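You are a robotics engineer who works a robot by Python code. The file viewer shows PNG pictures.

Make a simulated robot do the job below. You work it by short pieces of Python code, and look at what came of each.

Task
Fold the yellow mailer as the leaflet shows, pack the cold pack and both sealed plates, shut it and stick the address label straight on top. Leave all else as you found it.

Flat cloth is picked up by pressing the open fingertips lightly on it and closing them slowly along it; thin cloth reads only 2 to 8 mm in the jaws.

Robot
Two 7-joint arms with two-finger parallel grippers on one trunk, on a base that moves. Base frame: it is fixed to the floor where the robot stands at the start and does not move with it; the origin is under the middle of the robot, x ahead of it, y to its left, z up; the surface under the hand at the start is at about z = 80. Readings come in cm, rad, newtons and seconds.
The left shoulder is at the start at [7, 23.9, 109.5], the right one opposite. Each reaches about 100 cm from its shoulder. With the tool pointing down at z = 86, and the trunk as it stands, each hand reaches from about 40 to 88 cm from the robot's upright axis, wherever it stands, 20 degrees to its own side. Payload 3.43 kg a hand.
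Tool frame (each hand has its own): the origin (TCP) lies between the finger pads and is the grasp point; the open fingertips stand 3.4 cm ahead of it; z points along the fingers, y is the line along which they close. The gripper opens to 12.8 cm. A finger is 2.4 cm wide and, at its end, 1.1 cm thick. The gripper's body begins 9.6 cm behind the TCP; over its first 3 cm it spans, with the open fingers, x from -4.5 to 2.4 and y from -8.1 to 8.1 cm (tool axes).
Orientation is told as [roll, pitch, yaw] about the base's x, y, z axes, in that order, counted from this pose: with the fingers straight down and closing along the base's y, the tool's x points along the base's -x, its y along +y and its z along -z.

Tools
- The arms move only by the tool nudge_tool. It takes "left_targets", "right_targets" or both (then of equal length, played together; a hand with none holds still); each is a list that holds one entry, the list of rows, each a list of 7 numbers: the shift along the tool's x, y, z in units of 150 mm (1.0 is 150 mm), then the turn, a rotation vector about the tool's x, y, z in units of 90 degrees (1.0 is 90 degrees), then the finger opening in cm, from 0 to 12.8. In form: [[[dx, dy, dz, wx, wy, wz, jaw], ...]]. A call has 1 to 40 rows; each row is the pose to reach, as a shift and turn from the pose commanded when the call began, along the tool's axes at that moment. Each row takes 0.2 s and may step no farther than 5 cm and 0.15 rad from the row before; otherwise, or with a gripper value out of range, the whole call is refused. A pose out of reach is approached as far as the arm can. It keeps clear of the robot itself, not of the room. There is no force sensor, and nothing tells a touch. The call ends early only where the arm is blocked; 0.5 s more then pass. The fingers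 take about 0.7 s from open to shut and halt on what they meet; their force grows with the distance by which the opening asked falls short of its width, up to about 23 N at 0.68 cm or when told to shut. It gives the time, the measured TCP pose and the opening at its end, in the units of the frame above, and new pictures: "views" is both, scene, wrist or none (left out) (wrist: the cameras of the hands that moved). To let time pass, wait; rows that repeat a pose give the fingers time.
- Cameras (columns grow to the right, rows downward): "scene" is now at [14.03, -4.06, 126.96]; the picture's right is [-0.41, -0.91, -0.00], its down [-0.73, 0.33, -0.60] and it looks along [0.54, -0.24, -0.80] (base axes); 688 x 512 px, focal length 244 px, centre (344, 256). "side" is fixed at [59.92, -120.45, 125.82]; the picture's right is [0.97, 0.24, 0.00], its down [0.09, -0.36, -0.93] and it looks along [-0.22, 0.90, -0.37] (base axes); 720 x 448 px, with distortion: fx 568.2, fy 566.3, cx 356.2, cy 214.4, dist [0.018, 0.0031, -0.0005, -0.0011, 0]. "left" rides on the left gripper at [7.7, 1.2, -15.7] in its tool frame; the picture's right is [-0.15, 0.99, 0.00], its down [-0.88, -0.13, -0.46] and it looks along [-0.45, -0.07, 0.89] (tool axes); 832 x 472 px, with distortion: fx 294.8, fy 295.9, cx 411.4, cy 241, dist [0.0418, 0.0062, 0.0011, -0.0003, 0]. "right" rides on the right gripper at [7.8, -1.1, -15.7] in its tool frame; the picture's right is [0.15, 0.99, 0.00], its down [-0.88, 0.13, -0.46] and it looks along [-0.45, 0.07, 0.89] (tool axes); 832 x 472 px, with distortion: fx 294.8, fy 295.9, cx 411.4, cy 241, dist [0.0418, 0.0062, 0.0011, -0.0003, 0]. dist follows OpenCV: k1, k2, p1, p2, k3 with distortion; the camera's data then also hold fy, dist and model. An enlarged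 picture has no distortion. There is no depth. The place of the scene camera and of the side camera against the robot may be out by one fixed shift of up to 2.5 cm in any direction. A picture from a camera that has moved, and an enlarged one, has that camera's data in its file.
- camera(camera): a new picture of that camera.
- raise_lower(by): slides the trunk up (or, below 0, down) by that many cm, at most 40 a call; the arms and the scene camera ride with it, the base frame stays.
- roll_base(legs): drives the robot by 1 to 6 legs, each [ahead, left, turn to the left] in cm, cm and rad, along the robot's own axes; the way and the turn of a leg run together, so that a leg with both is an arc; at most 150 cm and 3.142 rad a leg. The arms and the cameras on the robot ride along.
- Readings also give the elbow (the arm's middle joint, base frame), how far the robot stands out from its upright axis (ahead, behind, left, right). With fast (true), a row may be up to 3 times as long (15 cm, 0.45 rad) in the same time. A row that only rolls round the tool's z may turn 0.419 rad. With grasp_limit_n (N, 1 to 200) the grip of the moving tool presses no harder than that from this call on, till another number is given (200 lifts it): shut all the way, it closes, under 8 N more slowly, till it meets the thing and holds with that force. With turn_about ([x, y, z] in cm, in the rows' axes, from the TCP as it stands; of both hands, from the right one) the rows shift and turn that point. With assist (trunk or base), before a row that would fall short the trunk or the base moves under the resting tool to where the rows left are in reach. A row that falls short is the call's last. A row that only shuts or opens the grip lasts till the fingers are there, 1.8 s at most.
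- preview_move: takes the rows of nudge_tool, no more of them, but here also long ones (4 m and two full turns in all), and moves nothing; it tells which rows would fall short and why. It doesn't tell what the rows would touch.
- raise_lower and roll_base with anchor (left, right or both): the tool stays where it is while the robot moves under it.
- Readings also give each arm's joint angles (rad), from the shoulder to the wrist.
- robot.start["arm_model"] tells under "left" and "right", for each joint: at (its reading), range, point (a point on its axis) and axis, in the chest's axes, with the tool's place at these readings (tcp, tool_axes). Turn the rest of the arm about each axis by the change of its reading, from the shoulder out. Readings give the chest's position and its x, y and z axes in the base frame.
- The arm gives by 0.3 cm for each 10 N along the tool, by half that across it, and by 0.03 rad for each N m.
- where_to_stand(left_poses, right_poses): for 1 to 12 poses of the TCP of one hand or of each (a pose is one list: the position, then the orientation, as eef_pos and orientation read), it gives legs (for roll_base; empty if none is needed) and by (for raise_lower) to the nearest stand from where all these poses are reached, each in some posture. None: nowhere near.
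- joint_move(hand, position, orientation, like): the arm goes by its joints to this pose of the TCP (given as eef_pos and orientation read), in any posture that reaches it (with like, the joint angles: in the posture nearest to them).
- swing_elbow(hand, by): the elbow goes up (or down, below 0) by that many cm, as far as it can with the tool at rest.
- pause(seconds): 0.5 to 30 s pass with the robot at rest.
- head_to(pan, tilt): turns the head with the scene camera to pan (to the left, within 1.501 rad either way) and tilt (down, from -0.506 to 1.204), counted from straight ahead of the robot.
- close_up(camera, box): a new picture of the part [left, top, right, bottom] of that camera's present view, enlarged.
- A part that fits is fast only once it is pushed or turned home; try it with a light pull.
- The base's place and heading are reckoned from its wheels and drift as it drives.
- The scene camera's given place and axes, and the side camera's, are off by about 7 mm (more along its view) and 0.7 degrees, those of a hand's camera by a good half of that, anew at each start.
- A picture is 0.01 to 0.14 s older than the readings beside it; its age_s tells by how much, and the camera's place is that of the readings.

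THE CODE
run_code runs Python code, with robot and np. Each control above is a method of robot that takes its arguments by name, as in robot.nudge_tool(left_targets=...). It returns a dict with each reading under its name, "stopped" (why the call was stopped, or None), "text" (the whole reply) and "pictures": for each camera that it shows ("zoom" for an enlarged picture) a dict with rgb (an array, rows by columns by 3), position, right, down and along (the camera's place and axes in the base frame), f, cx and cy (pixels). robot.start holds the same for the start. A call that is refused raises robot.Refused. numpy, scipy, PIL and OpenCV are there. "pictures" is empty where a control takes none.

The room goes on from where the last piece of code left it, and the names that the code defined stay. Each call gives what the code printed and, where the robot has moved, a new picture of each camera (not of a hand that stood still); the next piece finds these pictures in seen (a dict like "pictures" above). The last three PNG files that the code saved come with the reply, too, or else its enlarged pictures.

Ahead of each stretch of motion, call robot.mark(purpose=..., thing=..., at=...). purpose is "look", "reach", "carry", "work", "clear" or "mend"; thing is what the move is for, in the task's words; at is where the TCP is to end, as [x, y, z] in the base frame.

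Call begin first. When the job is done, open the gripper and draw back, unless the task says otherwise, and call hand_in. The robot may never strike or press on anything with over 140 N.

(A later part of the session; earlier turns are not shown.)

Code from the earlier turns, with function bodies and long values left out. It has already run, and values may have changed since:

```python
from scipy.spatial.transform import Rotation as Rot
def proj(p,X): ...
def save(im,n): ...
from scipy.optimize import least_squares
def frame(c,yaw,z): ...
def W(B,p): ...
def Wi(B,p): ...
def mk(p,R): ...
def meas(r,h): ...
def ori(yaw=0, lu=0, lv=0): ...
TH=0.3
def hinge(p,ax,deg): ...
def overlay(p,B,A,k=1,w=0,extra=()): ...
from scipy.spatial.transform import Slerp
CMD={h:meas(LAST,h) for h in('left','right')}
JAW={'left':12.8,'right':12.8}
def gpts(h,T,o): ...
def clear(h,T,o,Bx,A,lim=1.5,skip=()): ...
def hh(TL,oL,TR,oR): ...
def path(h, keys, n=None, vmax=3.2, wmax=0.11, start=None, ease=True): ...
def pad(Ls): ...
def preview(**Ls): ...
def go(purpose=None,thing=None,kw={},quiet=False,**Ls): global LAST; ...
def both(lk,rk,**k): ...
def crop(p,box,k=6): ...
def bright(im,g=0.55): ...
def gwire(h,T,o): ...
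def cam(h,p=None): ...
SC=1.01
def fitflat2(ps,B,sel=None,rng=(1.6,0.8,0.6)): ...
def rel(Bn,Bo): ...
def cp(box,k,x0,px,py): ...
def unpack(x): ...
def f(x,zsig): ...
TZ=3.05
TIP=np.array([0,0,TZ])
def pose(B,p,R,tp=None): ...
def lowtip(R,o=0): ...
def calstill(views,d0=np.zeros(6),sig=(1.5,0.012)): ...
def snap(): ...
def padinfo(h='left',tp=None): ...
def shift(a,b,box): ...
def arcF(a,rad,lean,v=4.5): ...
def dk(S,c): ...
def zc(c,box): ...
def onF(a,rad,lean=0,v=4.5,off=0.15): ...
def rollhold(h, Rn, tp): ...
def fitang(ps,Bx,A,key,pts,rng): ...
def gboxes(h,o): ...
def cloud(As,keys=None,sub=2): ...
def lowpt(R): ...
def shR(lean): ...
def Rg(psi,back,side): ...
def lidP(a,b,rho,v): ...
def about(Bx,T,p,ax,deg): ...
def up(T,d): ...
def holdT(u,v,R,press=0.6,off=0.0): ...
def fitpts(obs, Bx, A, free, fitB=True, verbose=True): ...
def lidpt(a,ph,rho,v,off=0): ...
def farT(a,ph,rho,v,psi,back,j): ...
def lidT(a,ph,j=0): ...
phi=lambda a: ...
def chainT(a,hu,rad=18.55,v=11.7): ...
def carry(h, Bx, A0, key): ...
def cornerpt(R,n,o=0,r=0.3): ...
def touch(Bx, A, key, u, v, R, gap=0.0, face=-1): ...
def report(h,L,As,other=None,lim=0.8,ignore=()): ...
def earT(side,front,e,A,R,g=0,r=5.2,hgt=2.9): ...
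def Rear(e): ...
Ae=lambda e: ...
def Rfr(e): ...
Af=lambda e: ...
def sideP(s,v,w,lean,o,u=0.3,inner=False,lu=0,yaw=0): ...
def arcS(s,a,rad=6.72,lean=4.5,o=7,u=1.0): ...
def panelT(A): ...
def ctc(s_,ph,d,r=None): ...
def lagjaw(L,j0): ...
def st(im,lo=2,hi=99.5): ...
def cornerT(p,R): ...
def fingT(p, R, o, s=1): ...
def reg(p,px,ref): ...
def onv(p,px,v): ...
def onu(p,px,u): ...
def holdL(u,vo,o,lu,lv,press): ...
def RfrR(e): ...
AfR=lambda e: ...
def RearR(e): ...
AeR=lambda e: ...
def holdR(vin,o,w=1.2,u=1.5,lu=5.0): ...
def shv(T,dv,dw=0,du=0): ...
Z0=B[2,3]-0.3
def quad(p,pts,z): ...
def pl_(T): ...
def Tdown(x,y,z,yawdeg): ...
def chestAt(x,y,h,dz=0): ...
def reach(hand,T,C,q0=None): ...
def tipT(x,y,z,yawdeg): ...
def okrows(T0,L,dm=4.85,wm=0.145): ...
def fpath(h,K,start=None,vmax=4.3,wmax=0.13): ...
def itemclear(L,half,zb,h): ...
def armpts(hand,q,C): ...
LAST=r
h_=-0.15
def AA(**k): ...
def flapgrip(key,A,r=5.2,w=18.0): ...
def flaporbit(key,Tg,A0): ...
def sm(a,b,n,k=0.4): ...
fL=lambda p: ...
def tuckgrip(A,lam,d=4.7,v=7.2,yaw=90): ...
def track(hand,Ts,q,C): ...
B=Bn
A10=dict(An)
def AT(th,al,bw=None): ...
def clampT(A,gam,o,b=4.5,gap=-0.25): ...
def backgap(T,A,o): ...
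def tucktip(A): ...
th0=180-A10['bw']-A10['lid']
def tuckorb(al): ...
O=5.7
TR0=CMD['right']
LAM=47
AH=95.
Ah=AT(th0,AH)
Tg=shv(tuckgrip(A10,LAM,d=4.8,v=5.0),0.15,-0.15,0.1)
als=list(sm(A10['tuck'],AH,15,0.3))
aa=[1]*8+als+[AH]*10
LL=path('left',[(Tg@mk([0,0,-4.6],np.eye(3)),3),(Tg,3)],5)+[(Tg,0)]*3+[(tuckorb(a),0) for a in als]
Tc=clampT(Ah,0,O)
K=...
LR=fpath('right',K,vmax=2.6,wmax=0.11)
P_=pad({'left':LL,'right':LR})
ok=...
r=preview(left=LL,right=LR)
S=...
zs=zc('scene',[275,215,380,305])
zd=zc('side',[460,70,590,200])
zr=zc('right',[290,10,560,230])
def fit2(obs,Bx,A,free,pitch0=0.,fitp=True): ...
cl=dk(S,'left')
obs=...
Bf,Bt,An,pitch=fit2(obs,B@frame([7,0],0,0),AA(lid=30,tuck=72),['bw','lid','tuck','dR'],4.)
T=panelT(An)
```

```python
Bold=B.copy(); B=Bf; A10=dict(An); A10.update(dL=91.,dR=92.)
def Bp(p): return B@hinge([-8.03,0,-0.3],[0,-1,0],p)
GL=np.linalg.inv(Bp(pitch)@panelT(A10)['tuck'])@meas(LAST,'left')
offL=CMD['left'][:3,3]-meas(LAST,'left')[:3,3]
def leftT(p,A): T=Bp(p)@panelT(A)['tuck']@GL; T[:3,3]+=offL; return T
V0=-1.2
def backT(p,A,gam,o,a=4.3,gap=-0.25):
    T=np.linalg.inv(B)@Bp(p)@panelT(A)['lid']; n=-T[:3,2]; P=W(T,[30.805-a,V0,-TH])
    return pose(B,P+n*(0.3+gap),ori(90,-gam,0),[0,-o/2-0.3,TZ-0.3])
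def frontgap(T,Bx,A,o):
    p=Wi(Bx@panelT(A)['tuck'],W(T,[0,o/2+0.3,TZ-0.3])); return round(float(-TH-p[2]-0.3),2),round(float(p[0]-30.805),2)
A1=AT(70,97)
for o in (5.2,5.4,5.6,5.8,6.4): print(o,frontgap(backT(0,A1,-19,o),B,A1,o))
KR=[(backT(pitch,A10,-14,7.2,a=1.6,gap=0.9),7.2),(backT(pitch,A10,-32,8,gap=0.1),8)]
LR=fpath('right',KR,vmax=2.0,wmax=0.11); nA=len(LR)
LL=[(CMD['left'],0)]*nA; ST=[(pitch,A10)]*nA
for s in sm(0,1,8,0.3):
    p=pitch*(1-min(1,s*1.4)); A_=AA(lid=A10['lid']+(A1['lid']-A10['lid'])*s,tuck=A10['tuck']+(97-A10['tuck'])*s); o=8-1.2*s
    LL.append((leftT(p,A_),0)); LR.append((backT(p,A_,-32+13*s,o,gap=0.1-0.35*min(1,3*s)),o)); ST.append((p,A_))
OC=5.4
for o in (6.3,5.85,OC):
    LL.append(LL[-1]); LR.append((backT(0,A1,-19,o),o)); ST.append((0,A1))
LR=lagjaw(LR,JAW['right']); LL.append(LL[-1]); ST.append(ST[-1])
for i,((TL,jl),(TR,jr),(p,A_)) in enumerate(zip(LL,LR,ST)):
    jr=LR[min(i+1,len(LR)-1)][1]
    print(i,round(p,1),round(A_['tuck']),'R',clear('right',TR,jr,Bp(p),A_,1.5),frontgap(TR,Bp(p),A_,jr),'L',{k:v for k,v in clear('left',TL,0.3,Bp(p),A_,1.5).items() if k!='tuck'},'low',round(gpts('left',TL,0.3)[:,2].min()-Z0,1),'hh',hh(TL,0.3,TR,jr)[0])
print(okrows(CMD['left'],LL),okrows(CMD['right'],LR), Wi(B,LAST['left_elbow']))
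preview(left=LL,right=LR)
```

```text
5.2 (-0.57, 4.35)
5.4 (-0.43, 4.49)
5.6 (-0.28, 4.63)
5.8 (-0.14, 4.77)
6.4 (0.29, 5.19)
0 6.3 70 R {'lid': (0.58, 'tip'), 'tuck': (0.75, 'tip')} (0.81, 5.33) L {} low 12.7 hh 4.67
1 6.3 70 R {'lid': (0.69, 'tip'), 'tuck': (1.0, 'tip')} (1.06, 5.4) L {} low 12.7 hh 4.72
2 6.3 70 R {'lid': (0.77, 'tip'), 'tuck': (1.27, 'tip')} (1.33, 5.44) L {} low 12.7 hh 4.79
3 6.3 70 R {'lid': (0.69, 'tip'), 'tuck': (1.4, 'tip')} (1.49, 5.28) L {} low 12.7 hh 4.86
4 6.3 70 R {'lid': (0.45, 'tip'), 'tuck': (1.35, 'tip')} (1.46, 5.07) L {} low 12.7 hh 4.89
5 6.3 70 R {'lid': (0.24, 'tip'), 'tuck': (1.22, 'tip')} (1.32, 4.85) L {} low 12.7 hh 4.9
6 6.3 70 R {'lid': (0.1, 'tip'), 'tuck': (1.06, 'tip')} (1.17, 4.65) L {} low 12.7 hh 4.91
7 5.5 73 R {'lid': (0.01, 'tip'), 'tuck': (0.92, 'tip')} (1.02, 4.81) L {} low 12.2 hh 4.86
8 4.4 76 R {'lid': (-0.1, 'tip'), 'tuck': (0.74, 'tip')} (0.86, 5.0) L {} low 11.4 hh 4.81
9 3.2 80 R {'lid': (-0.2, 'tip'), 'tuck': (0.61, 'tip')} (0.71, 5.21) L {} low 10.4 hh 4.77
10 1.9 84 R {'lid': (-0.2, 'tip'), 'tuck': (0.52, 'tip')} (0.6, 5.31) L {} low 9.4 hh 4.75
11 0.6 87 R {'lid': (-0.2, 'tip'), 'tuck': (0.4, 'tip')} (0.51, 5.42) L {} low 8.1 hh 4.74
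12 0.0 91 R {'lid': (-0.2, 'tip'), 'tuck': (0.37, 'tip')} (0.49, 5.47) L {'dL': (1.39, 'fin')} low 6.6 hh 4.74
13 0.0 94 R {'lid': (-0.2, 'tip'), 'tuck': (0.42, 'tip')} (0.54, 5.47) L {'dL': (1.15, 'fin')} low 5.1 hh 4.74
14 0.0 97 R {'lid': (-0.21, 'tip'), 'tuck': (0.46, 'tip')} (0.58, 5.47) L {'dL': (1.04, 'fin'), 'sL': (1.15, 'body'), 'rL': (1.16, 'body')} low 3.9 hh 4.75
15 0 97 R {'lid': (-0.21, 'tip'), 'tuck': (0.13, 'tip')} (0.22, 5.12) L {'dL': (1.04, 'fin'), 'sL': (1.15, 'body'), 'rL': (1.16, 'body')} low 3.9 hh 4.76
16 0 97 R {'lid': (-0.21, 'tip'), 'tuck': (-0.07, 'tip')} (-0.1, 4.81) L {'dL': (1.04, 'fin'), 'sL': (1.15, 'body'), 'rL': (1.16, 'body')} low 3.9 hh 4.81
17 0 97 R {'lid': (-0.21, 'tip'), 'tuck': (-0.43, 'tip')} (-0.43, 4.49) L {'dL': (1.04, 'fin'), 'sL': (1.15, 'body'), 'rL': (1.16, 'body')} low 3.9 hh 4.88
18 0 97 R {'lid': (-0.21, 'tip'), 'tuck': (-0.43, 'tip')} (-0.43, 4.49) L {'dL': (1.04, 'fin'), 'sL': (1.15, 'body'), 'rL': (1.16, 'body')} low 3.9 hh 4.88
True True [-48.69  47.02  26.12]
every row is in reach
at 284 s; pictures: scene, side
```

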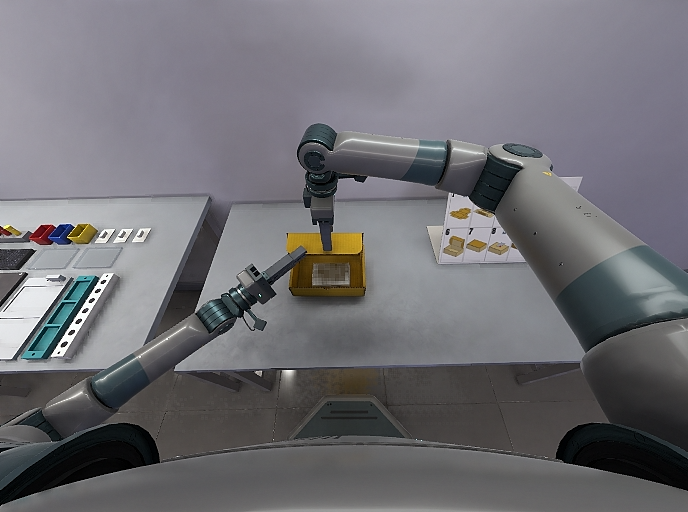

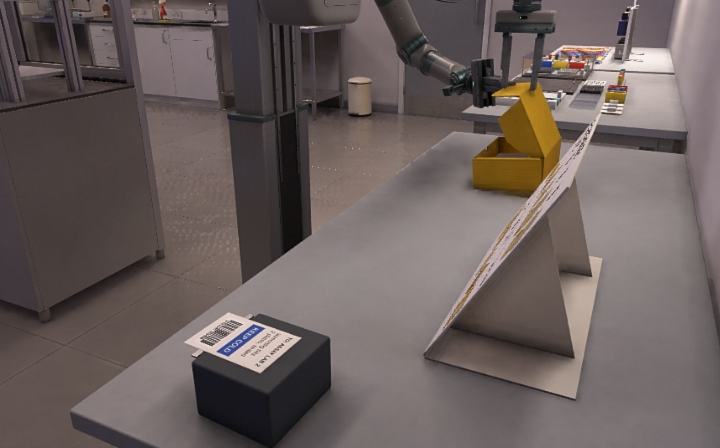

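```python
A1=AT(72,96); G1=-21
print([ (o,frontgap(backT(0,A1,G1,o),B,A1,o)) for o in (5.3,5.5,5.7)])
LR=fpath('right',KR,vmax=2.0,wmax=0.11); nA=len(LR)
LL=[(CMD['left'],0)]*nA; ST=[(pitch,A10)]*nA
for s in sm(0,1,8,0.3):
    p=pitch*(1-min(1,s*1.2)); A_=AA(lid=A10['lid']+(A1['lid']-A10['lid'])*s,tuck=A10['tuck']+(96-A10['tuck'])*s); o=8-1.1*s
    LL.append((leftT(p,A_),0)); LR.append((backT(p,A_,-32+(G1+32)*s,o,gap=0.1-0.35*min(1,3*s)),o)); ST.append((p,A_))
OC=5.5
for o in (6.4,5.95,OC):
    LL.append(LL[-1]); LR.append((backT(0,A1,G1,o),o)); ST.append((0,A1))
LR=lagjaw(LR,JAW['right']); LL.append(LL[-1])
print(clear('left',LL[-1][0],0.3,B,A1,2.5),gpts('left',LL[-1][0],0.3)[:,2].min()-Z0)
r=preview(left=LL,right=LR)
if 'every row' in r['text'] and okrows(CMD['left'],LL) and okrows(CMD['right'],LR):
    go('mend','mailer lid and tuck flap',right=LR,left=LL)
    S=snap(); zs=zc('scene',[275,215,380,305]); zd=zc('side',[460,70,590,200]); zr=zc('right',[290,10,560,280])
    save(bright(overlay(zs,B,A1)),'a.png'); save(bright(overlay(zd,B,A1)),'b.png'); save(bright(overlay(zr,B,A1),0.8),'c.png')
```

```text
[(5.3, (-0.58, 4.42)), (5.5, (-0.43, 4.56)), (5.7, (-0.29, 4.71))]
{'fw': (2.16, 'body'), 'tuck': (-0.23, 'tip'), 'eFL': (2.38, 'body'), 'dL': (1.07, 'fin'), 'sL': (1.74, 'body'), 'rL': (1.78, 'body'), 'iL': (2.11, 'body')} 5.479590819998066
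every row is in reach
t 288.4 rows 19 chest z 137.36
right tip(box) [ 2.2  -1.19 19.34] meas-cmd [-0.06  0.01  0.56] rot [ 0.06  0.83 -0.17] jaw 5.85 q [ 1.33 -0.02 -1.45  0.93  1.61 -1.74 -0.61]
left tip(box) [-1.25  5.46 19.53] meas-cmd [ 0.07 -0.09  0.02] rot [-0.   -0.38 -0.4 ] jaw 0.23 q [ 0.25  0.76 -0.93  1.67 -2.67 -0.62 -1.69]
at 288 s; pictures: scene, right, left, side, a.png, b.png, c.png
```

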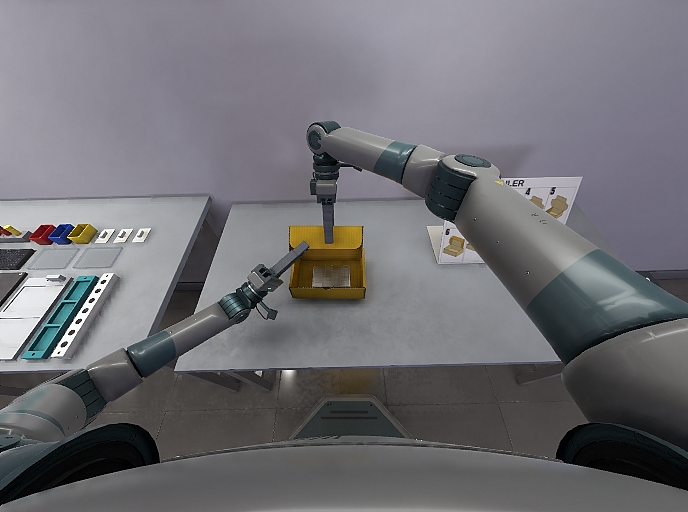

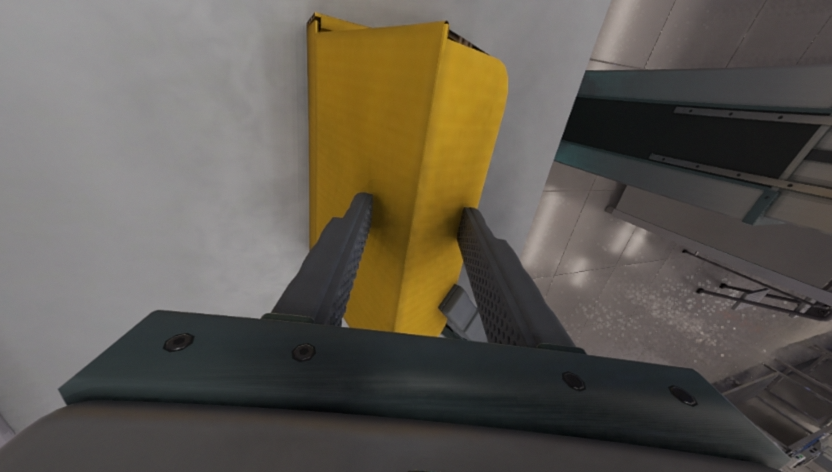

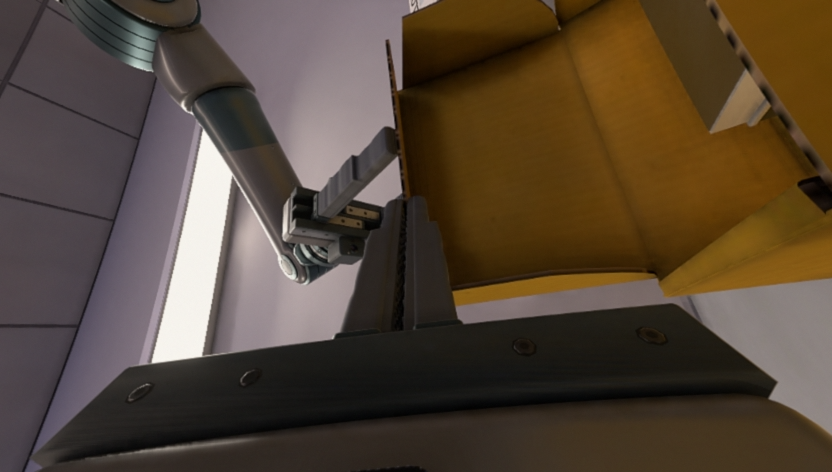

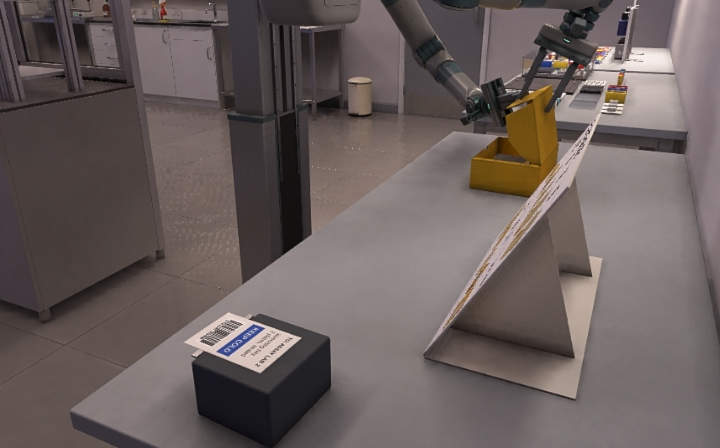

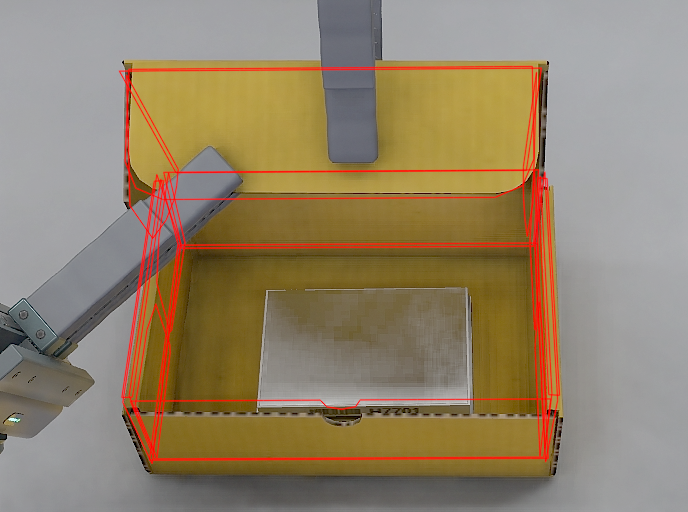

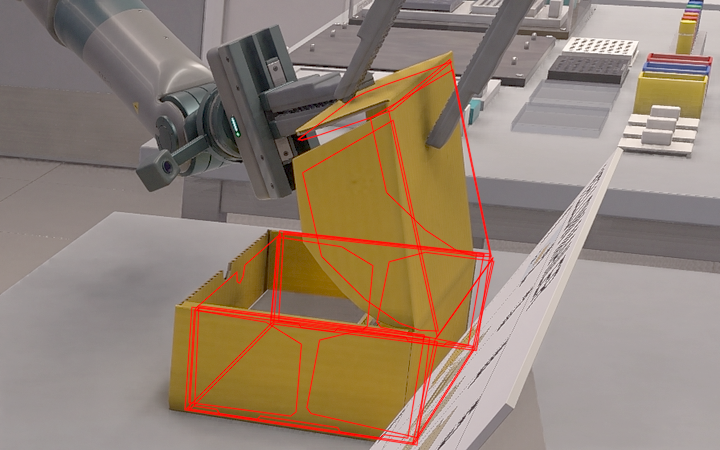

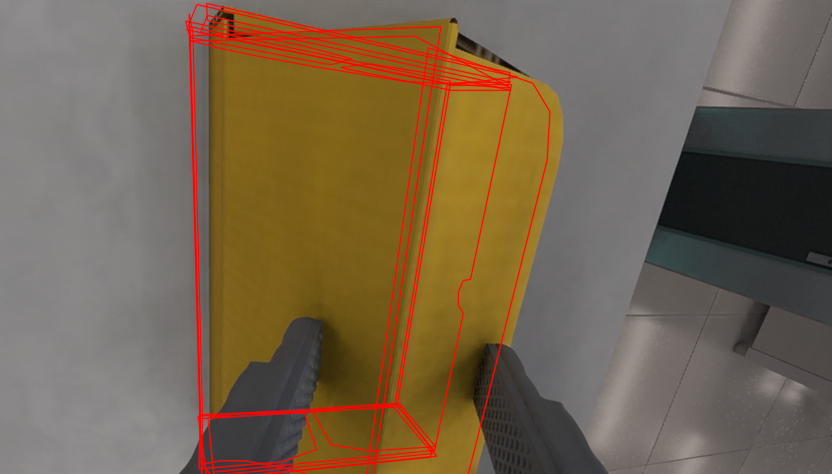

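```python
zl=zc('left',[360,0,832,330])
save(bright(zs['rgb']),'a.png'); save(bright(zd['rgb']),'b.png'); save(bright(zl['rgb']),'c.png')
```

```text
at 288 s; pictures: a.png, b.png, c.png
```

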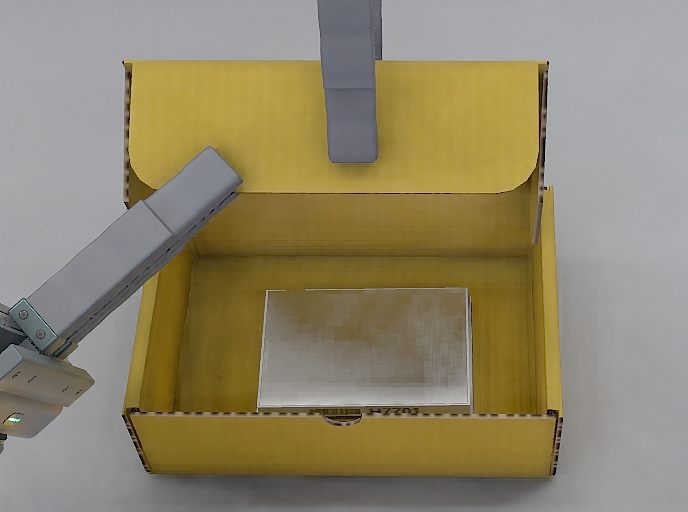

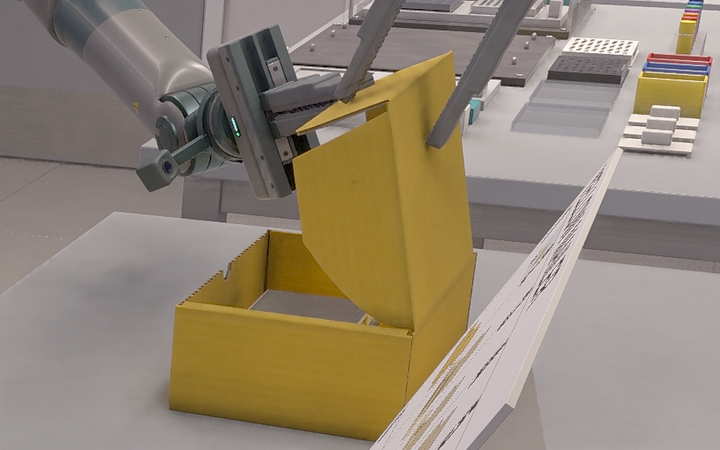

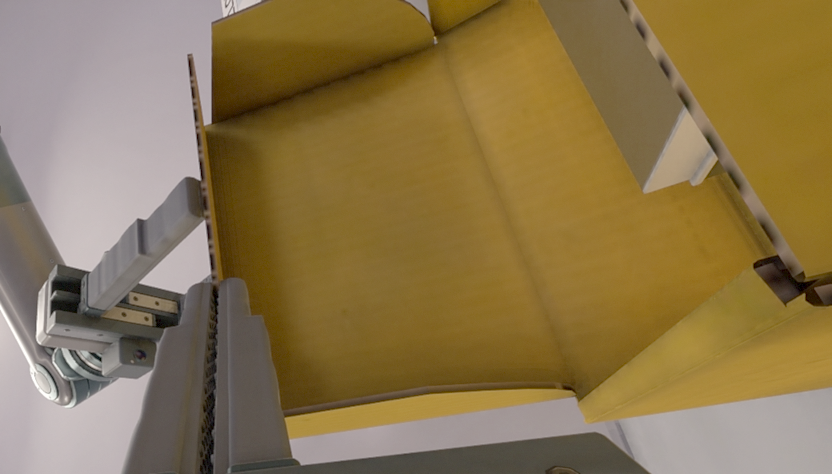

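```python
obs=[(zs,'sL',(-7.95,19.4,-0.3),(122,413)),(zs,'sR',(-7.95,-19.4,-0.3),(563,414)),(zs,'sL',(-7.95,11.85,-0.3),(147,474)),(zs,'sR',(-7.95,-11.85,-0.3),(555,475)),(zs,'lid',(30.5,10.85,h_),(123,63)),(zs,'lid',(30.5,-10.85,h_),(547,63)),(zs,'tuck',(37.4,-8.4,h_),(496,193)),(zs,'sR',(7.95,-19.4,-0.3),(553,187)),(zs,'dR',(21.9,-17.3,h_),(535,244)),(zs,'dL',(27.65,17.3,h_),(127,207)),
(zd,'sR',(-7.95,-19.4,-0.3),(176,307)),(zd,'sR',(-7.95,-11.85,-0.3),(170,409)),(zd,'sR',(7.95,-19.4,-0.3),(411,337)),(zd,'lid',(30.5,-10.85,h_),(388,102)),(zd,'tuck',(37.4,-8.4,h_),(297,132)),(zd,'dR',(27.65,-17.3,h_),(293,159)),(zd,'dR',(21.9,-17.3,h_),(304,242)),(zd,'lid',(30.5,10.85,h_),(451,52)),(zd,'bw',(15.2,11.6,h_),(476,254)),(zd,'bw',(15.2,-11.6,h_),(413,334)),(zd,'fw',(-15.2,11.6,h_),(268,231)),(zd,'fw',(-15.2,-11.6,h_),(180,303)),
(zr,'lid',(30.5,-10.85,h_),(453,20)),(zr,'sR',(7.95,-19.4,-0.3),(224,8)),(zr,'tuck',(37.4,-8.4,h_),(562,142)),(zr,'tuck',(35.4,-10.4,h_),(529,77)),(zs,'fw',(-15.2,11.6,h_),(133,411)),(zs,'fw',(-15.2,-11.6,h_),(555,412))]
Bf,Bt,An,pitch=fit2(obs,B,A1,['bw','lid','tuck','dR','dL','fw'],0.)
T=panelT(An)
for k,q in (('lid',(15.35,0)),('lid',(30.8,0)),('tuck',(37.77,0)),('fw',(-15.35,0))): print(k,Wi(Bf,W(Bt@T[k],[*q,-0.15])))
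TRm=meas(LAST,'right'); om=LAST['right_opening']
print('theta',180-An['bw']-An['lid']-pitch,'front',frontgap(TRm,Bt,An,om),'back',backgap(B@np.linalg.inv(Bt)@TRm,An,om))
print('left tip in tuck',Wi(Bt@T['tuck'],W(meas(LAST,'left'),TIP))-[30.805,0,0], np.round((Bt@T['tuck'])[:3,:3].T@meas(LAST,'left')[:3,1],3))
save(bright(overlay(zs,Bt,An)),'a.png'); save(bright(overlay(zd,Bt,An)),'b.png'); save(bright(overlay(zr,Bt,An),0.8),'c.png')
```

```text
shift [-0.89 -0.17 -0.31  0.28] {'bw': 89.4, 'lid': 13.2, 'tuck': 102.8, 'dR': 91.4, 'dL': 91.8, 'fw': 90.4} res cm [0.31 0.19 0.1  0.12 0.11 0.12 0.13 0.22 0.06 0.3  0.03 0.02 0.1  0.04 0.11 0.05 0.11 0.04 0.09 0.12 0.17 0.27 0.17 0.75 0.57 0.69 0.22 0.14]
lid [7.92 0.   7.4 ]
lid [ 4.47  0.   22.46]
tuck [-1.81 -0.   19.45]
fw [-7.87  0.    7.32]
theta 77.08580201748661 front (-0.09, 4.54) back (np.float64(0.34), np.float64(4.33))
left tip in tuck [5.65 5.63 0.39] [0.02 0.   1.  ]
at 288 s; pictures: a.png, b.png, c.png
```

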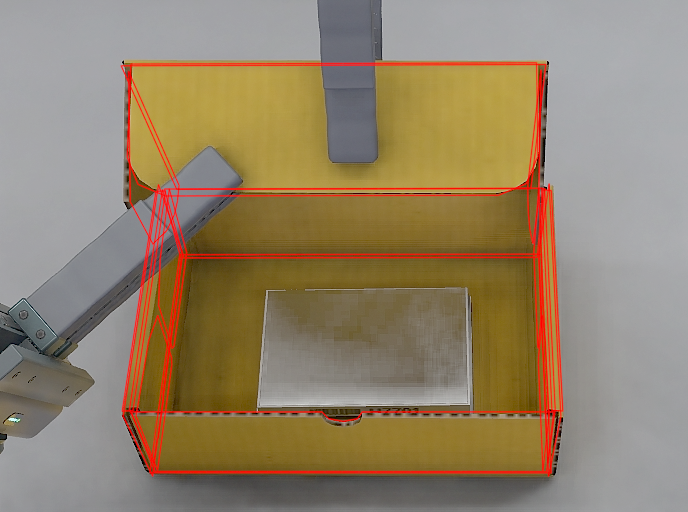

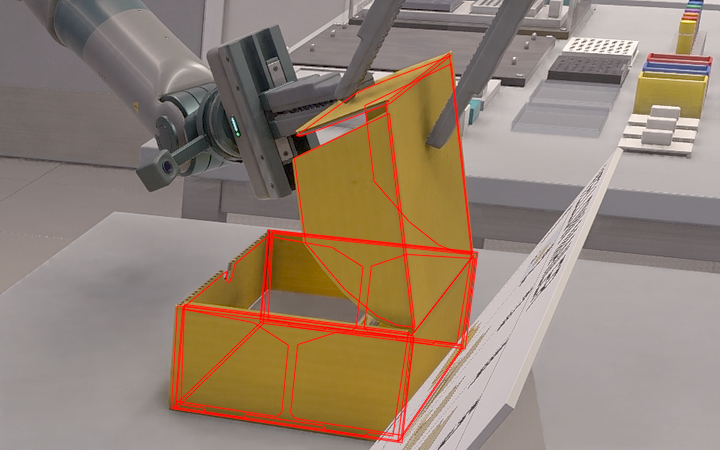

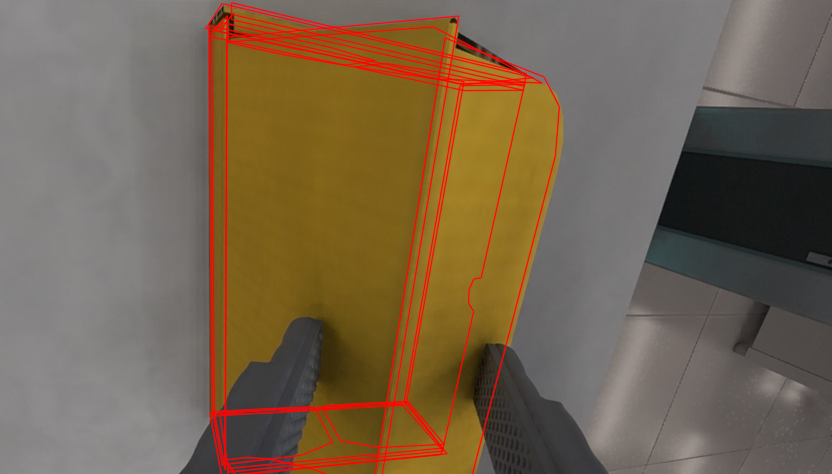

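```python
B=Bf; A10=dict(An); A10['fw']=90.; th1=180-A10['bw']-A10['lid']
Tm=meas(LAST,'right'); Tr=Tm.copy(); Tr[:3,3]+=[0,0,-0.22]
Tr[:3,:3]=Slerp([0,1],Rot.from_matrix([Tm[:3,:3],CMD['right'][:3,:3]]))(0.4).as_matrix()
Tr[:3,3]+=W(Tm,TIP)+[0,0,-0.22]-W(Tr,TIP)
GR=np.linalg.inv(B@panelT(A10)['lid'])@Tr
def AC(th,al=104): 
    bw=np.interp(th,[45,th1],[85.7,A10['bw']]); return AA(bw=bw,lid=180-th-bw,tuck=al)
def rightT(th): return B@panelT(AC(th))['lid']@GR
ths=list(sm(th1,33,11,0.4))
LR=[(Tr,5.5)]*6+[(rightT(t),5.5) for t in ths]; ths=[th1]*6+ths
TL0=meas(LAST,'left')
def aim(T,zb,p):
    R=B[:3,:3].T@T[:3,:3]; z=R[:,2]; zb=np.array(zb)/np.linalg.norm(zb); ax=np.cross(z,zb)
    return pose(B,p,Rot.from_rotvec(ax/np.linalg.norm(ax)*np.arccos(z@zb)).as_matrix()@R)
TLp=aim(TL0,[0.25,-0.5,-0.83],[-3,20,16])
K=[(TL0@mk([0,0,-4.2],np.eye(3)),1.6),(aim(TL0,[0.62,-0.73,0.05],[-8.5,14,18.5]),1.6),(aim(TL0,[0.5,-0.7,-0.45],[-6,19,17.5]),1.6),(TLp,1.6)]
LL=[(CMD['left'],0),(TL0,1.6),(TL0,1.6)]+fpath('left',K,start=(TL0,1.6),vmax=3.0,wmax=0.125)
P_=pad({'left':LL,'right':LR}); ths+=[33]*10
for i,((TL,jl),(TR,jr),t) in enumerate(zip(P_['left'],P_['right'],ths)):
    A_=AC(t); print(i,round(t),Wi(B,W(TL,TIP)),clear('left',TL,max(jl,.3),B,A_,1.5),'low',round(gpts('left',TL,jl)[:,2].min()-Z0,1),'hh',hh(TL,jl,TR,jr)[0],'tip',tucktip(A_)[[0,2]].round(1))
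print(okrows(CMD['left'],LL),okrows(CMD['right'],LR),np.round(B[:3,:3].T@TLp[:3,:3],2))
preview(left=LL,right=LR)
```

```text
0 77 [-0.47  5.72 19.51] {'tuck': (-0.33, 'tip'), 'dL': (0.77, 'fin')} low 5.5 hh 4.86 tip [-1.7 19.4]
1 77 [-0.4   5.63 19.53] {'tuck': (0.29, 'tip'), 'dL': (0.65, 'fin')} low 5.4 hh 4.77 tip [-1.7 19.4]
2 77 [-0.4   5.63 19.53] {'tuck': (0.29, 'tip'), 'dL': (0.65, 'fin')} low 5.4 hh 4.77 tip [-1.7 19.4]
3 77 [-1.39  6.87 18.89] {'tuck': (0.17, 'tip'), 'dL': (0.96, 'fin')} low 4.7 hh 6.31 tip [-1.7 19.4]
4 77 [-2.66  8.34 18.38] {'tuck': (0.6, 'tip'), 'dL': (0.99, 'tip')} low 4.2 hh 8.21 tip [-1.7 19.4]
5 77 [-4.41 10.04 18.38] {} low 5.9 hh 10.46 tip [-1.7 19.4]
6 75 [-6.7  11.95 18.44] {} low 8.1 hh 12.85 tip [-2.3 18.9]
7 71 [-8.37 13.7  18.5 ] {} low 9.7 hh 14.74 tip [-2.9 18.3]
8 67 [-8.56 15.1  18.45] {} low 11.7 hh 15.58 tip [-3.6 17.4]
9 62 [-8.15 16.53 18.27] {} low 13.5 hh 16.06 tip [-4.3 16.5]
10 58 [-7.39 17.79 17.99] {} low 14.9 hh 16.48 tip [-4.9 15.4]
11 53 [-6.52 18.69 17.69] {} low 15.9 hh 16.54 tip [-5.5 14.3]
12 48 [-5.76 19.1  17.41] {} low 15.8 hh 16.37 tip [-6.  13.1]
13 43 [-5.08 19.35 17.11] {} low 15.6 hh 16.26 tip [-6.3 11.9]
14 39 [-4.45 19.57 16.81] {} low 15.5 hh 16.24 tip [-6.6 10.9]
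15 36 [-3.89 19.75 16.51] {} low 15.3 hh 16.32 tip [-6.8  9.9]
16 33 [-3.4  19.89 16.24] {} low 15.2 hh 16.44 tip [-6.9  9.2]
17 33 [-3. 20. 16.] {} low 15.1 hh 16.55 tip [-6.9  9.2]
True True [[-0.95 -0.16  0.25]
 [-0.27  0.82 -0.5 ]
 [-0.12 -0.54 -0.83]]
left hand would fall short: row 16, 17, 18 (row 16: joint 3, 5 at its end (1 is at the shoulder); short by 0.7 cm and 0.087 rad; another posture of the arm reaches the last pose; with assist the robot looks for a place from which the rows are in reach)
at 288 s; pictures: scene, side
```

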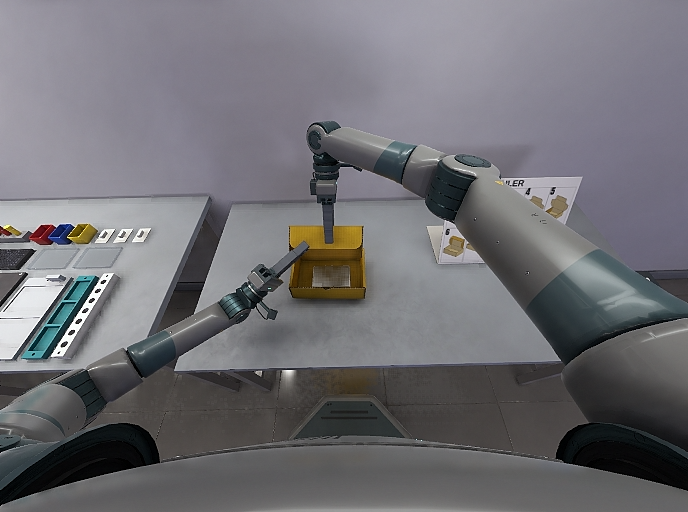

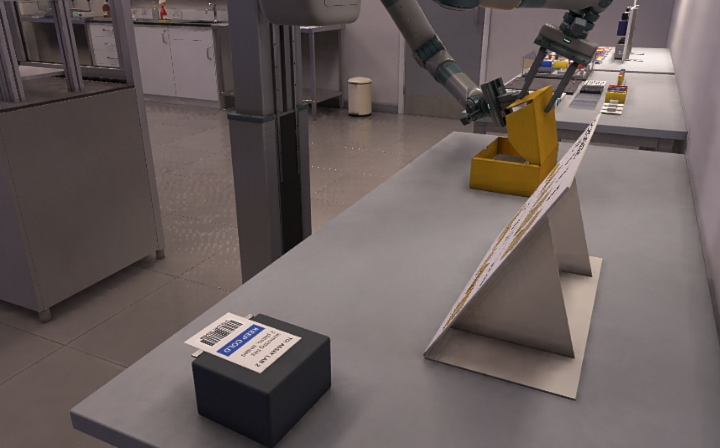

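```python
R0L=B[:3,:3].T@TL0[:3,:3]
def unf(deg,p,post=np.eye(3)): return pose(B,p,post@Rot.from_euler('y',deg,degrees=True).as_matrix()@R0L)
for name,K in (('a',[(TL0@mk([0,0,-4.2],np.eye(3)),1.6),(unf(20,[-8.5,14,18.8]),1.6),(unf(50,[-6,18,19]),1.6),(unf(85,[-3,19,18]),1.6)]),
               ('b',[(TL0@mk([0,0,-4.2],np.eye(3)),1.6),(unf(20,[-8,14,20]),1.6),(unf(50,[-4,16,22]),1.6),(unf(85,[0,17,20]),1.6)]),
               ('c',[(TL0@mk([0,0,-4.2],np.eye(3)),1.6),(unf(20,[-8.5,14,18.8]),1.6),(unf(45,[-6,18,19]),1.6)])):
    L=[(CMD['left'],0),(TL0,1.6),(TL0,1.6)]+fpath('left',K,start=(TL0,1.6),vmax=3.0,wmax=0.13)
    print(name,len(L),np.round((B[:3,:3].T@L[-1][0][:3,:3])[:,2],2),end=' '); preview(left=L)
    print('  then',end=' '); preview(left=L+[(pose(B,[2,8,14],ori(90,0,25)),0),(pose(B,[2,-1,8],ori(90,0,20)),0)])
```

```text
a 19 [ 0.33 -0.73 -0.59] every row is in reach
  then left hand would fall short: row 20, 21 (row 20: joint 3, 5 at its end (1 is at the shoulder); short by 12.6 cm and 0.628 rad; another posture of the arm reaches the last pose; with assist the robot looks for a place from which the rows are in reach)
b 19 [ 0.33 -0.73 -0.59] every row is in reach
  then left hand would fall short: row 20, 21 (row 20: joint 3, 5 at its end (1 is at the shoulder); short by 10.3 cm and 0.611 rad; another posture of the arm reaches the last pose; with assist the robot looks for a place from which the rows are in reach)
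c 12 [ 0.64 -0.73 -0.24] every row is in reach
  then every row is in reach
at 288 s; pictures: scene, side
```

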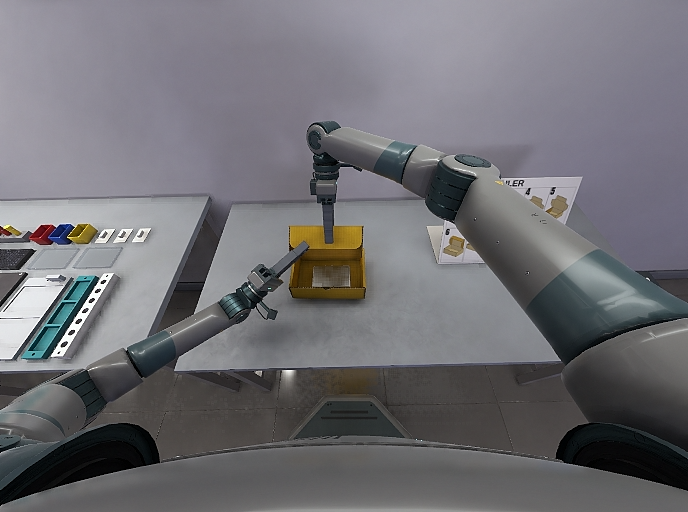

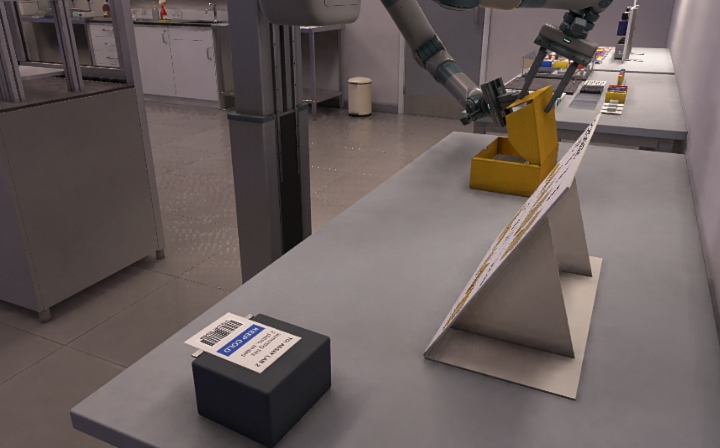

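```python
K=[(TL0@mk([0,0,-4.2],np.eye(3)),1.6),(unf(20,[-8.5,14,18.8]),1.6),(unf(45,[-6,18,19]),1.6),(pose(B,[-1,18,16],ori(90,0,30)),0.0)]
LL=[(CMD['left'],0),(TL0,1.6),(TL0,1.6)]+fpath('left',K,start=(TL0,1.6),vmax=3.0,wmax=0.14)
ths=[th1]*6+list(sm(th1,33,13,0.4)); LR=[(Tr,5.5)]*6+[(rightT(t),5.5) for t in ths[6:]]; ths+=[33]*15
P_=pad({'left':LL,'right':LR})
print(len(LL),len(LR),[(i,clear('left',TL,max(jl,.3),B,AC(t),2),hh(TL,jl,TR,jr)[0]) for i,((TL,jl),(TR,jr),t) in enumerate(zip(P_['left'],P_['right'],ths))][4:])
r=preview(left=LL,right=LR)
if 'every row' in r['text'] and okrows(CMD['left'],LL) and okrows(CMD['right'],LR):
    go('work','mailer lid',right=LR,left=LL)
    A2=AC(33); S=snap(); zs=zc('scene',[275,215,380,305]); zd=zc('side',[450,100,570,200])
    save(bright(overlay(zs,B,A2)),'a.png'); save(bright(overlay(zd,B,A2)),'b.png'); save(bright(zd['rgb']),'c.png')
```

```text
23 19 [(4, {'tuck': (0.41, 'tip'), 'dL': (0.99, 'tip')}, 7.96), (5, {'dL': (1.36, 'tip')}, 9.91), (6, {}, 12.03), (7, {}, 14.07), (8, {}, 15.25), (9, {}, 15.88), (10, {}, 16.19), (11, {}, 16.03), (12, {}, 15.72), (13, {}, 15.55), (14, {}, 15.53), (15, {}, 15.59), (16, {}, 15.72), (17, {}, 15.88), (18, {}, 16.05), (19, {}, 16.14), (20, {}, 15.58), (21, {}, 15.08), (22, {}, 14.55)]
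every row is in reach
t 293.9 rows 23 chest z 137.4
right tip(box) [-3.37 -1.01 12.3 ] meas-cmd [-0.09 -0.01 -0.03] rot [-0.05 -0.28 -0.09] jaw 5.58 q [ 1.25  0.16 -1.76  1.86  0.79 -1.53  0.23]
left tip(box) [-1.   17.99 16.21] meas-cmd [-0.   -0.01  0.21] rot [-0.02 -0.15 -0.18] jaw 0.0 q [ 1.54  0.96 -2.    1.74 -1.17  0.8  -1.07]
at 294 s; pictures: scene, right, left, side, a.png, b.png, c.png
```

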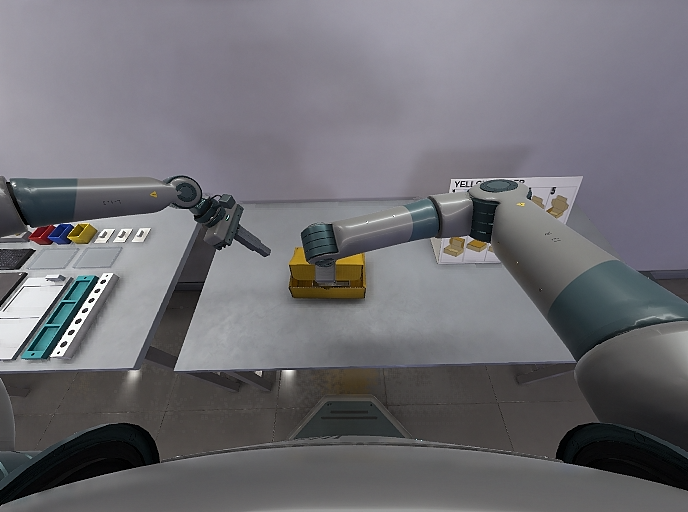

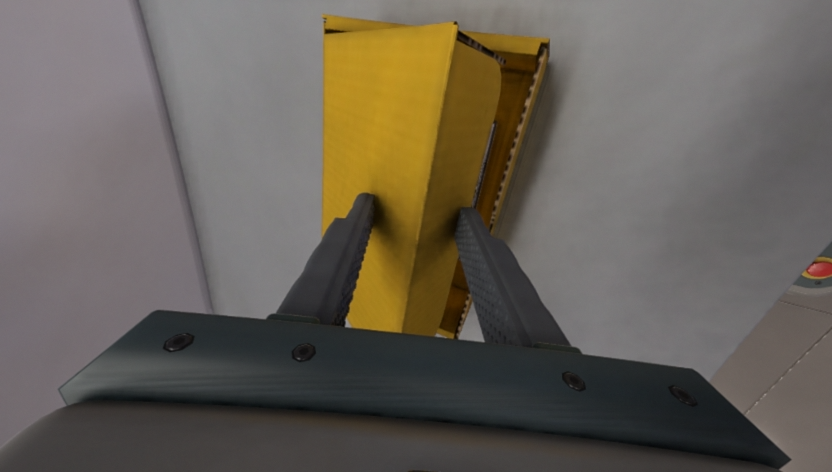

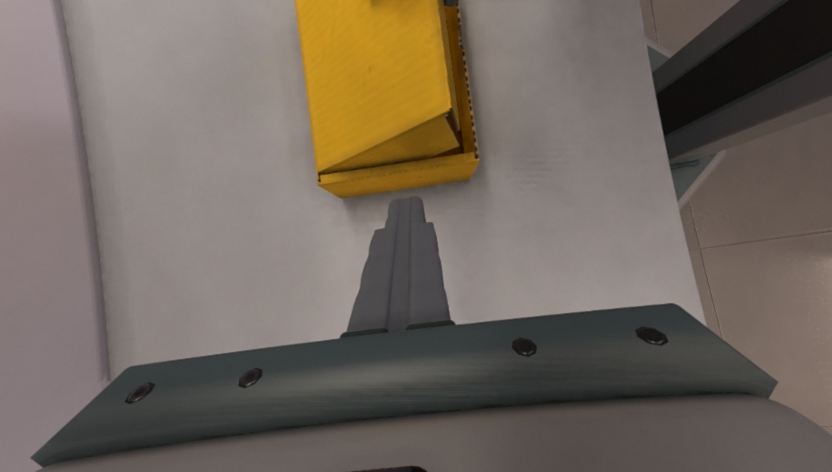

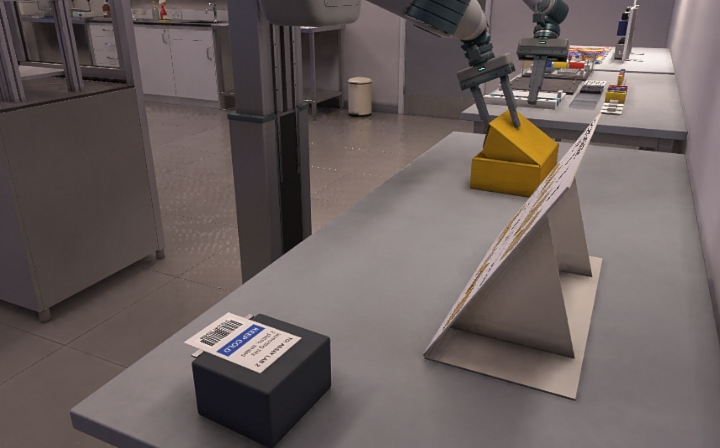

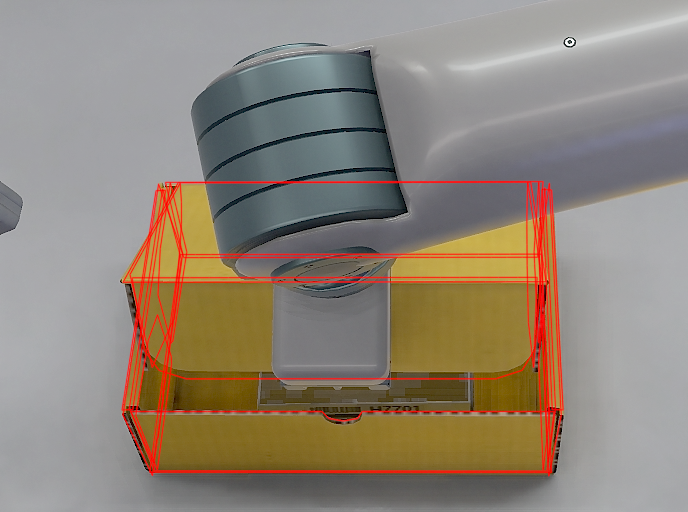

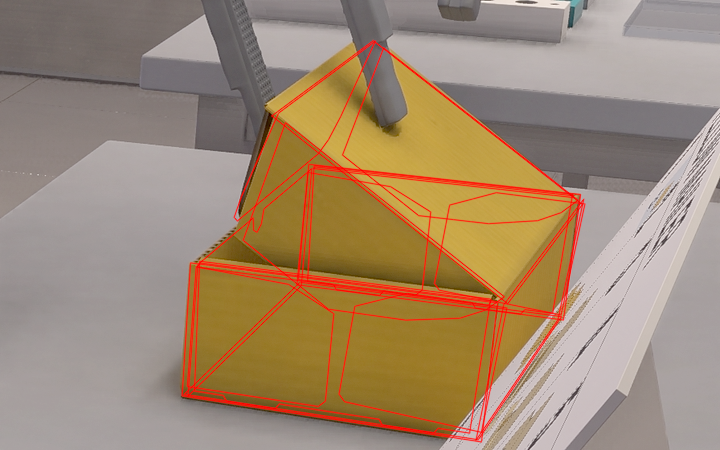

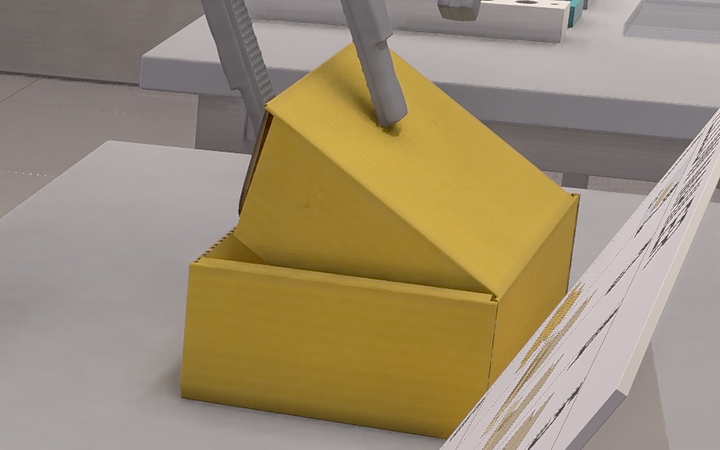

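```python
zl=zc('left',[300,60,520,210]); zr=zc('right',[310,0,570,150])
save(bright(zs['rgb']),'a.png'); save(bright(zl['rgb'],0.7),'b.png'); save(bright(zr['rgb'],0.7),'c.png')
```

```text
at 294 s; pictures: a.png, b.png, c.png
```

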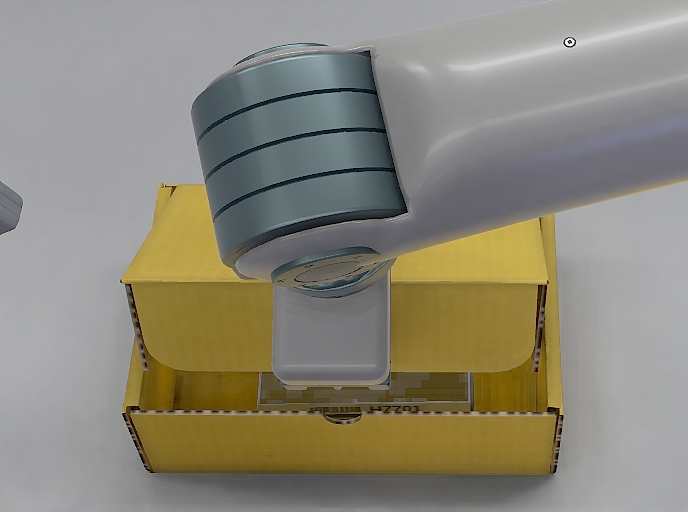

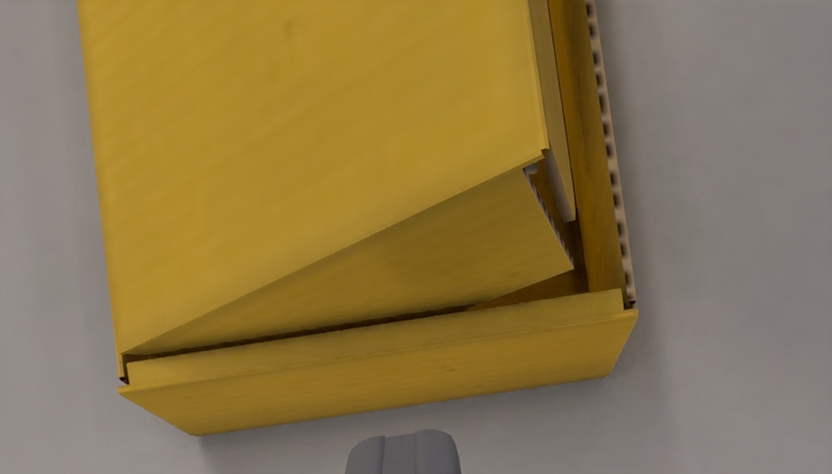

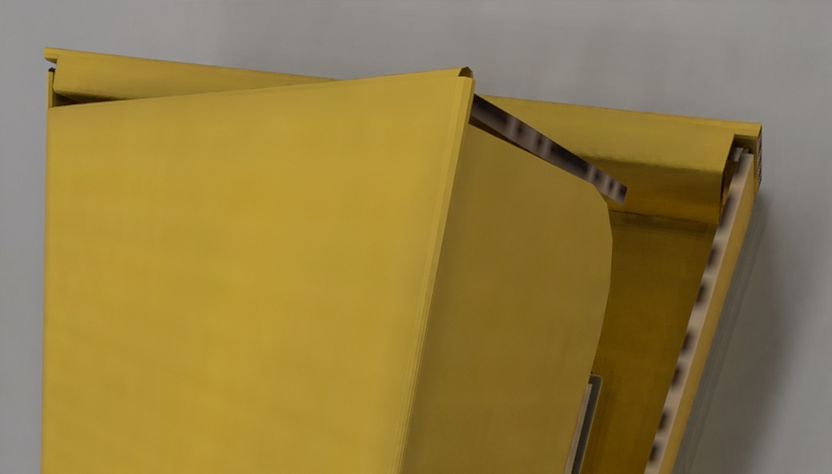

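```python
obs=[(zs,'sL',(-7.95,19.4,-0.3),(122,411)),(zs,'sR',(-7.95,-19.4,-0.3),(563,412)),(zs,'sL',(-7.95,11.85,-0.3),(147,472)),(zs,'sR',(-7.95,-11.85,-0.3),(555,473)),(zs,'lid',(30.5,10.85,h_),(121,282)),(zs,'lid',(30.5,-10.85,h_),(547,283)),(zs,'tuck',(37.4,-8.4,h_),(498,372)),(zs,'tuck',(37.4,8.4,h_),(180,371)),(zs,'bw',(15.2,11.6,h_),(163,186)),(zs,'fw',(-15.2,11.6,h_),(133,409)),(zs,'fw',(-15.2,-11.6,h_),(555,410)),
(zd,'sR',(-7.95,-19.4,-0.3),(190,265)),(zd,'sR',(-7.95,-11.85,-0.3),(181,397)),(zd,'sR',(7.95,-19.4,-0.3),(497,303)),(zd,'lid',(30.5,-10.85,h_),(266,105)),(zd,'dR',(27.65,-17.3,h_),(236,234)),(zd,'bw',(15.2,11.6,h_),(577,196)),(zd,'bw',(15.2,-11.6,h_),(496,298)),
(zr,'lid',(30.5,-10.85,h_),(466,70)),(zr,'sR',(7.95,-19.4,-0.3),(44,48)),(zr,'sR',(-7.95,-19.4,-0.3),(762,124)),(zr,'bw',(15.2,-11.6,h_),(51,70)),(zr,'fw',(-15.2,-11.6,h_),(747,155)),(zr,'tuck',(37.4,-8.4,h_),(609,272)),(zr,'tuck',(35.4,-10.4,h_),(590,183)),(zr,'dR',(27.65,-17.3,h_),(624,196)),
(zl,'lid',(30.5,10.85,h_),(545,153)),(zl,'sL',(7.95,19.4,-0.3),(118,391)),(zl,'sL',(-7.95,19.4,-0.3),(638,312)),(zl,'dL',(27.65,17.3,h_),(571,265)),(zl,'fw',(-15.2,11.6,h_),(631,300)),(zl,'tuck',(36.8,9.8,h_),(573,217))]
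Bf,Bt,An,pitch=fit2(obs,B,AC(33,108),['bw','lid','tuck','dR','dL','fw'],0.,False)
T=panelT(An)
for k,q in (('lid',(15.35,0)),('lid',(30.8,0)),('tuck',(37.77,0)),('fw',(-15.35,0))): print(k,Wi(Bf,W(Bt@T[k],[*q,-0.15])))
TRm=meas(LAST,'right'); om=LAST['right_opening']; th2=180-An['bw']-An['lid']
print('theta',th2,'front',frontgap(TRm,Bt,An,om),'back',backgap(B@np.linalg.inv(Bt)@TRm,An,om))
for t in (30,27,24,21,18): print(t,tucktip({**An,'lid':180-t-An['bw']})[[0,2]].round(2))
save(bright(overlay(zl,Bt,An),0.7),'a.png'); save(bright(overlay(zd,Bt,An)),'b.png'); save(bright(overlay(zr,Bt,An),0.7),'c.png')
```

```text
shift [ 0.11  0.1  -0.62 -0.  ] {'bw': 90.8, 'lid': 55.3, 'tuck': 112.2, 'dR': 93.1, 'dL': 88.5, 'fw': 89.8} res cm [0.43 0.17 0.16 0.32 0.17 0.22 0.34 0.2  0.09 0.33 0.34 0.12 0.06 0.11 0.17 0.2  0.15 0.31 0.28 0.9  0.58 0.46 0.47 1.11 0.2  0.2  0.21 0.03 0.12 0.29 0.13
 0.22]
lid [ 7.78 -0.    7.32]
lid [-5.05 -0.   15.93]
tuck [-6.46 -0.    9.11]
fw [-7.91 -0.    7.32]
theta 33.8650925120629 front (-0.02, 4.75) back (np.float64(0.17), np.float64(4.77))
30 [-6.7   8.17]
27 [-6.72  7.41]
24 [-6.71  6.65]
21 [-6.65  5.89]
18 [-6.56  5.14]
at 294 s; pictures: a.png, b.png, c.png
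```

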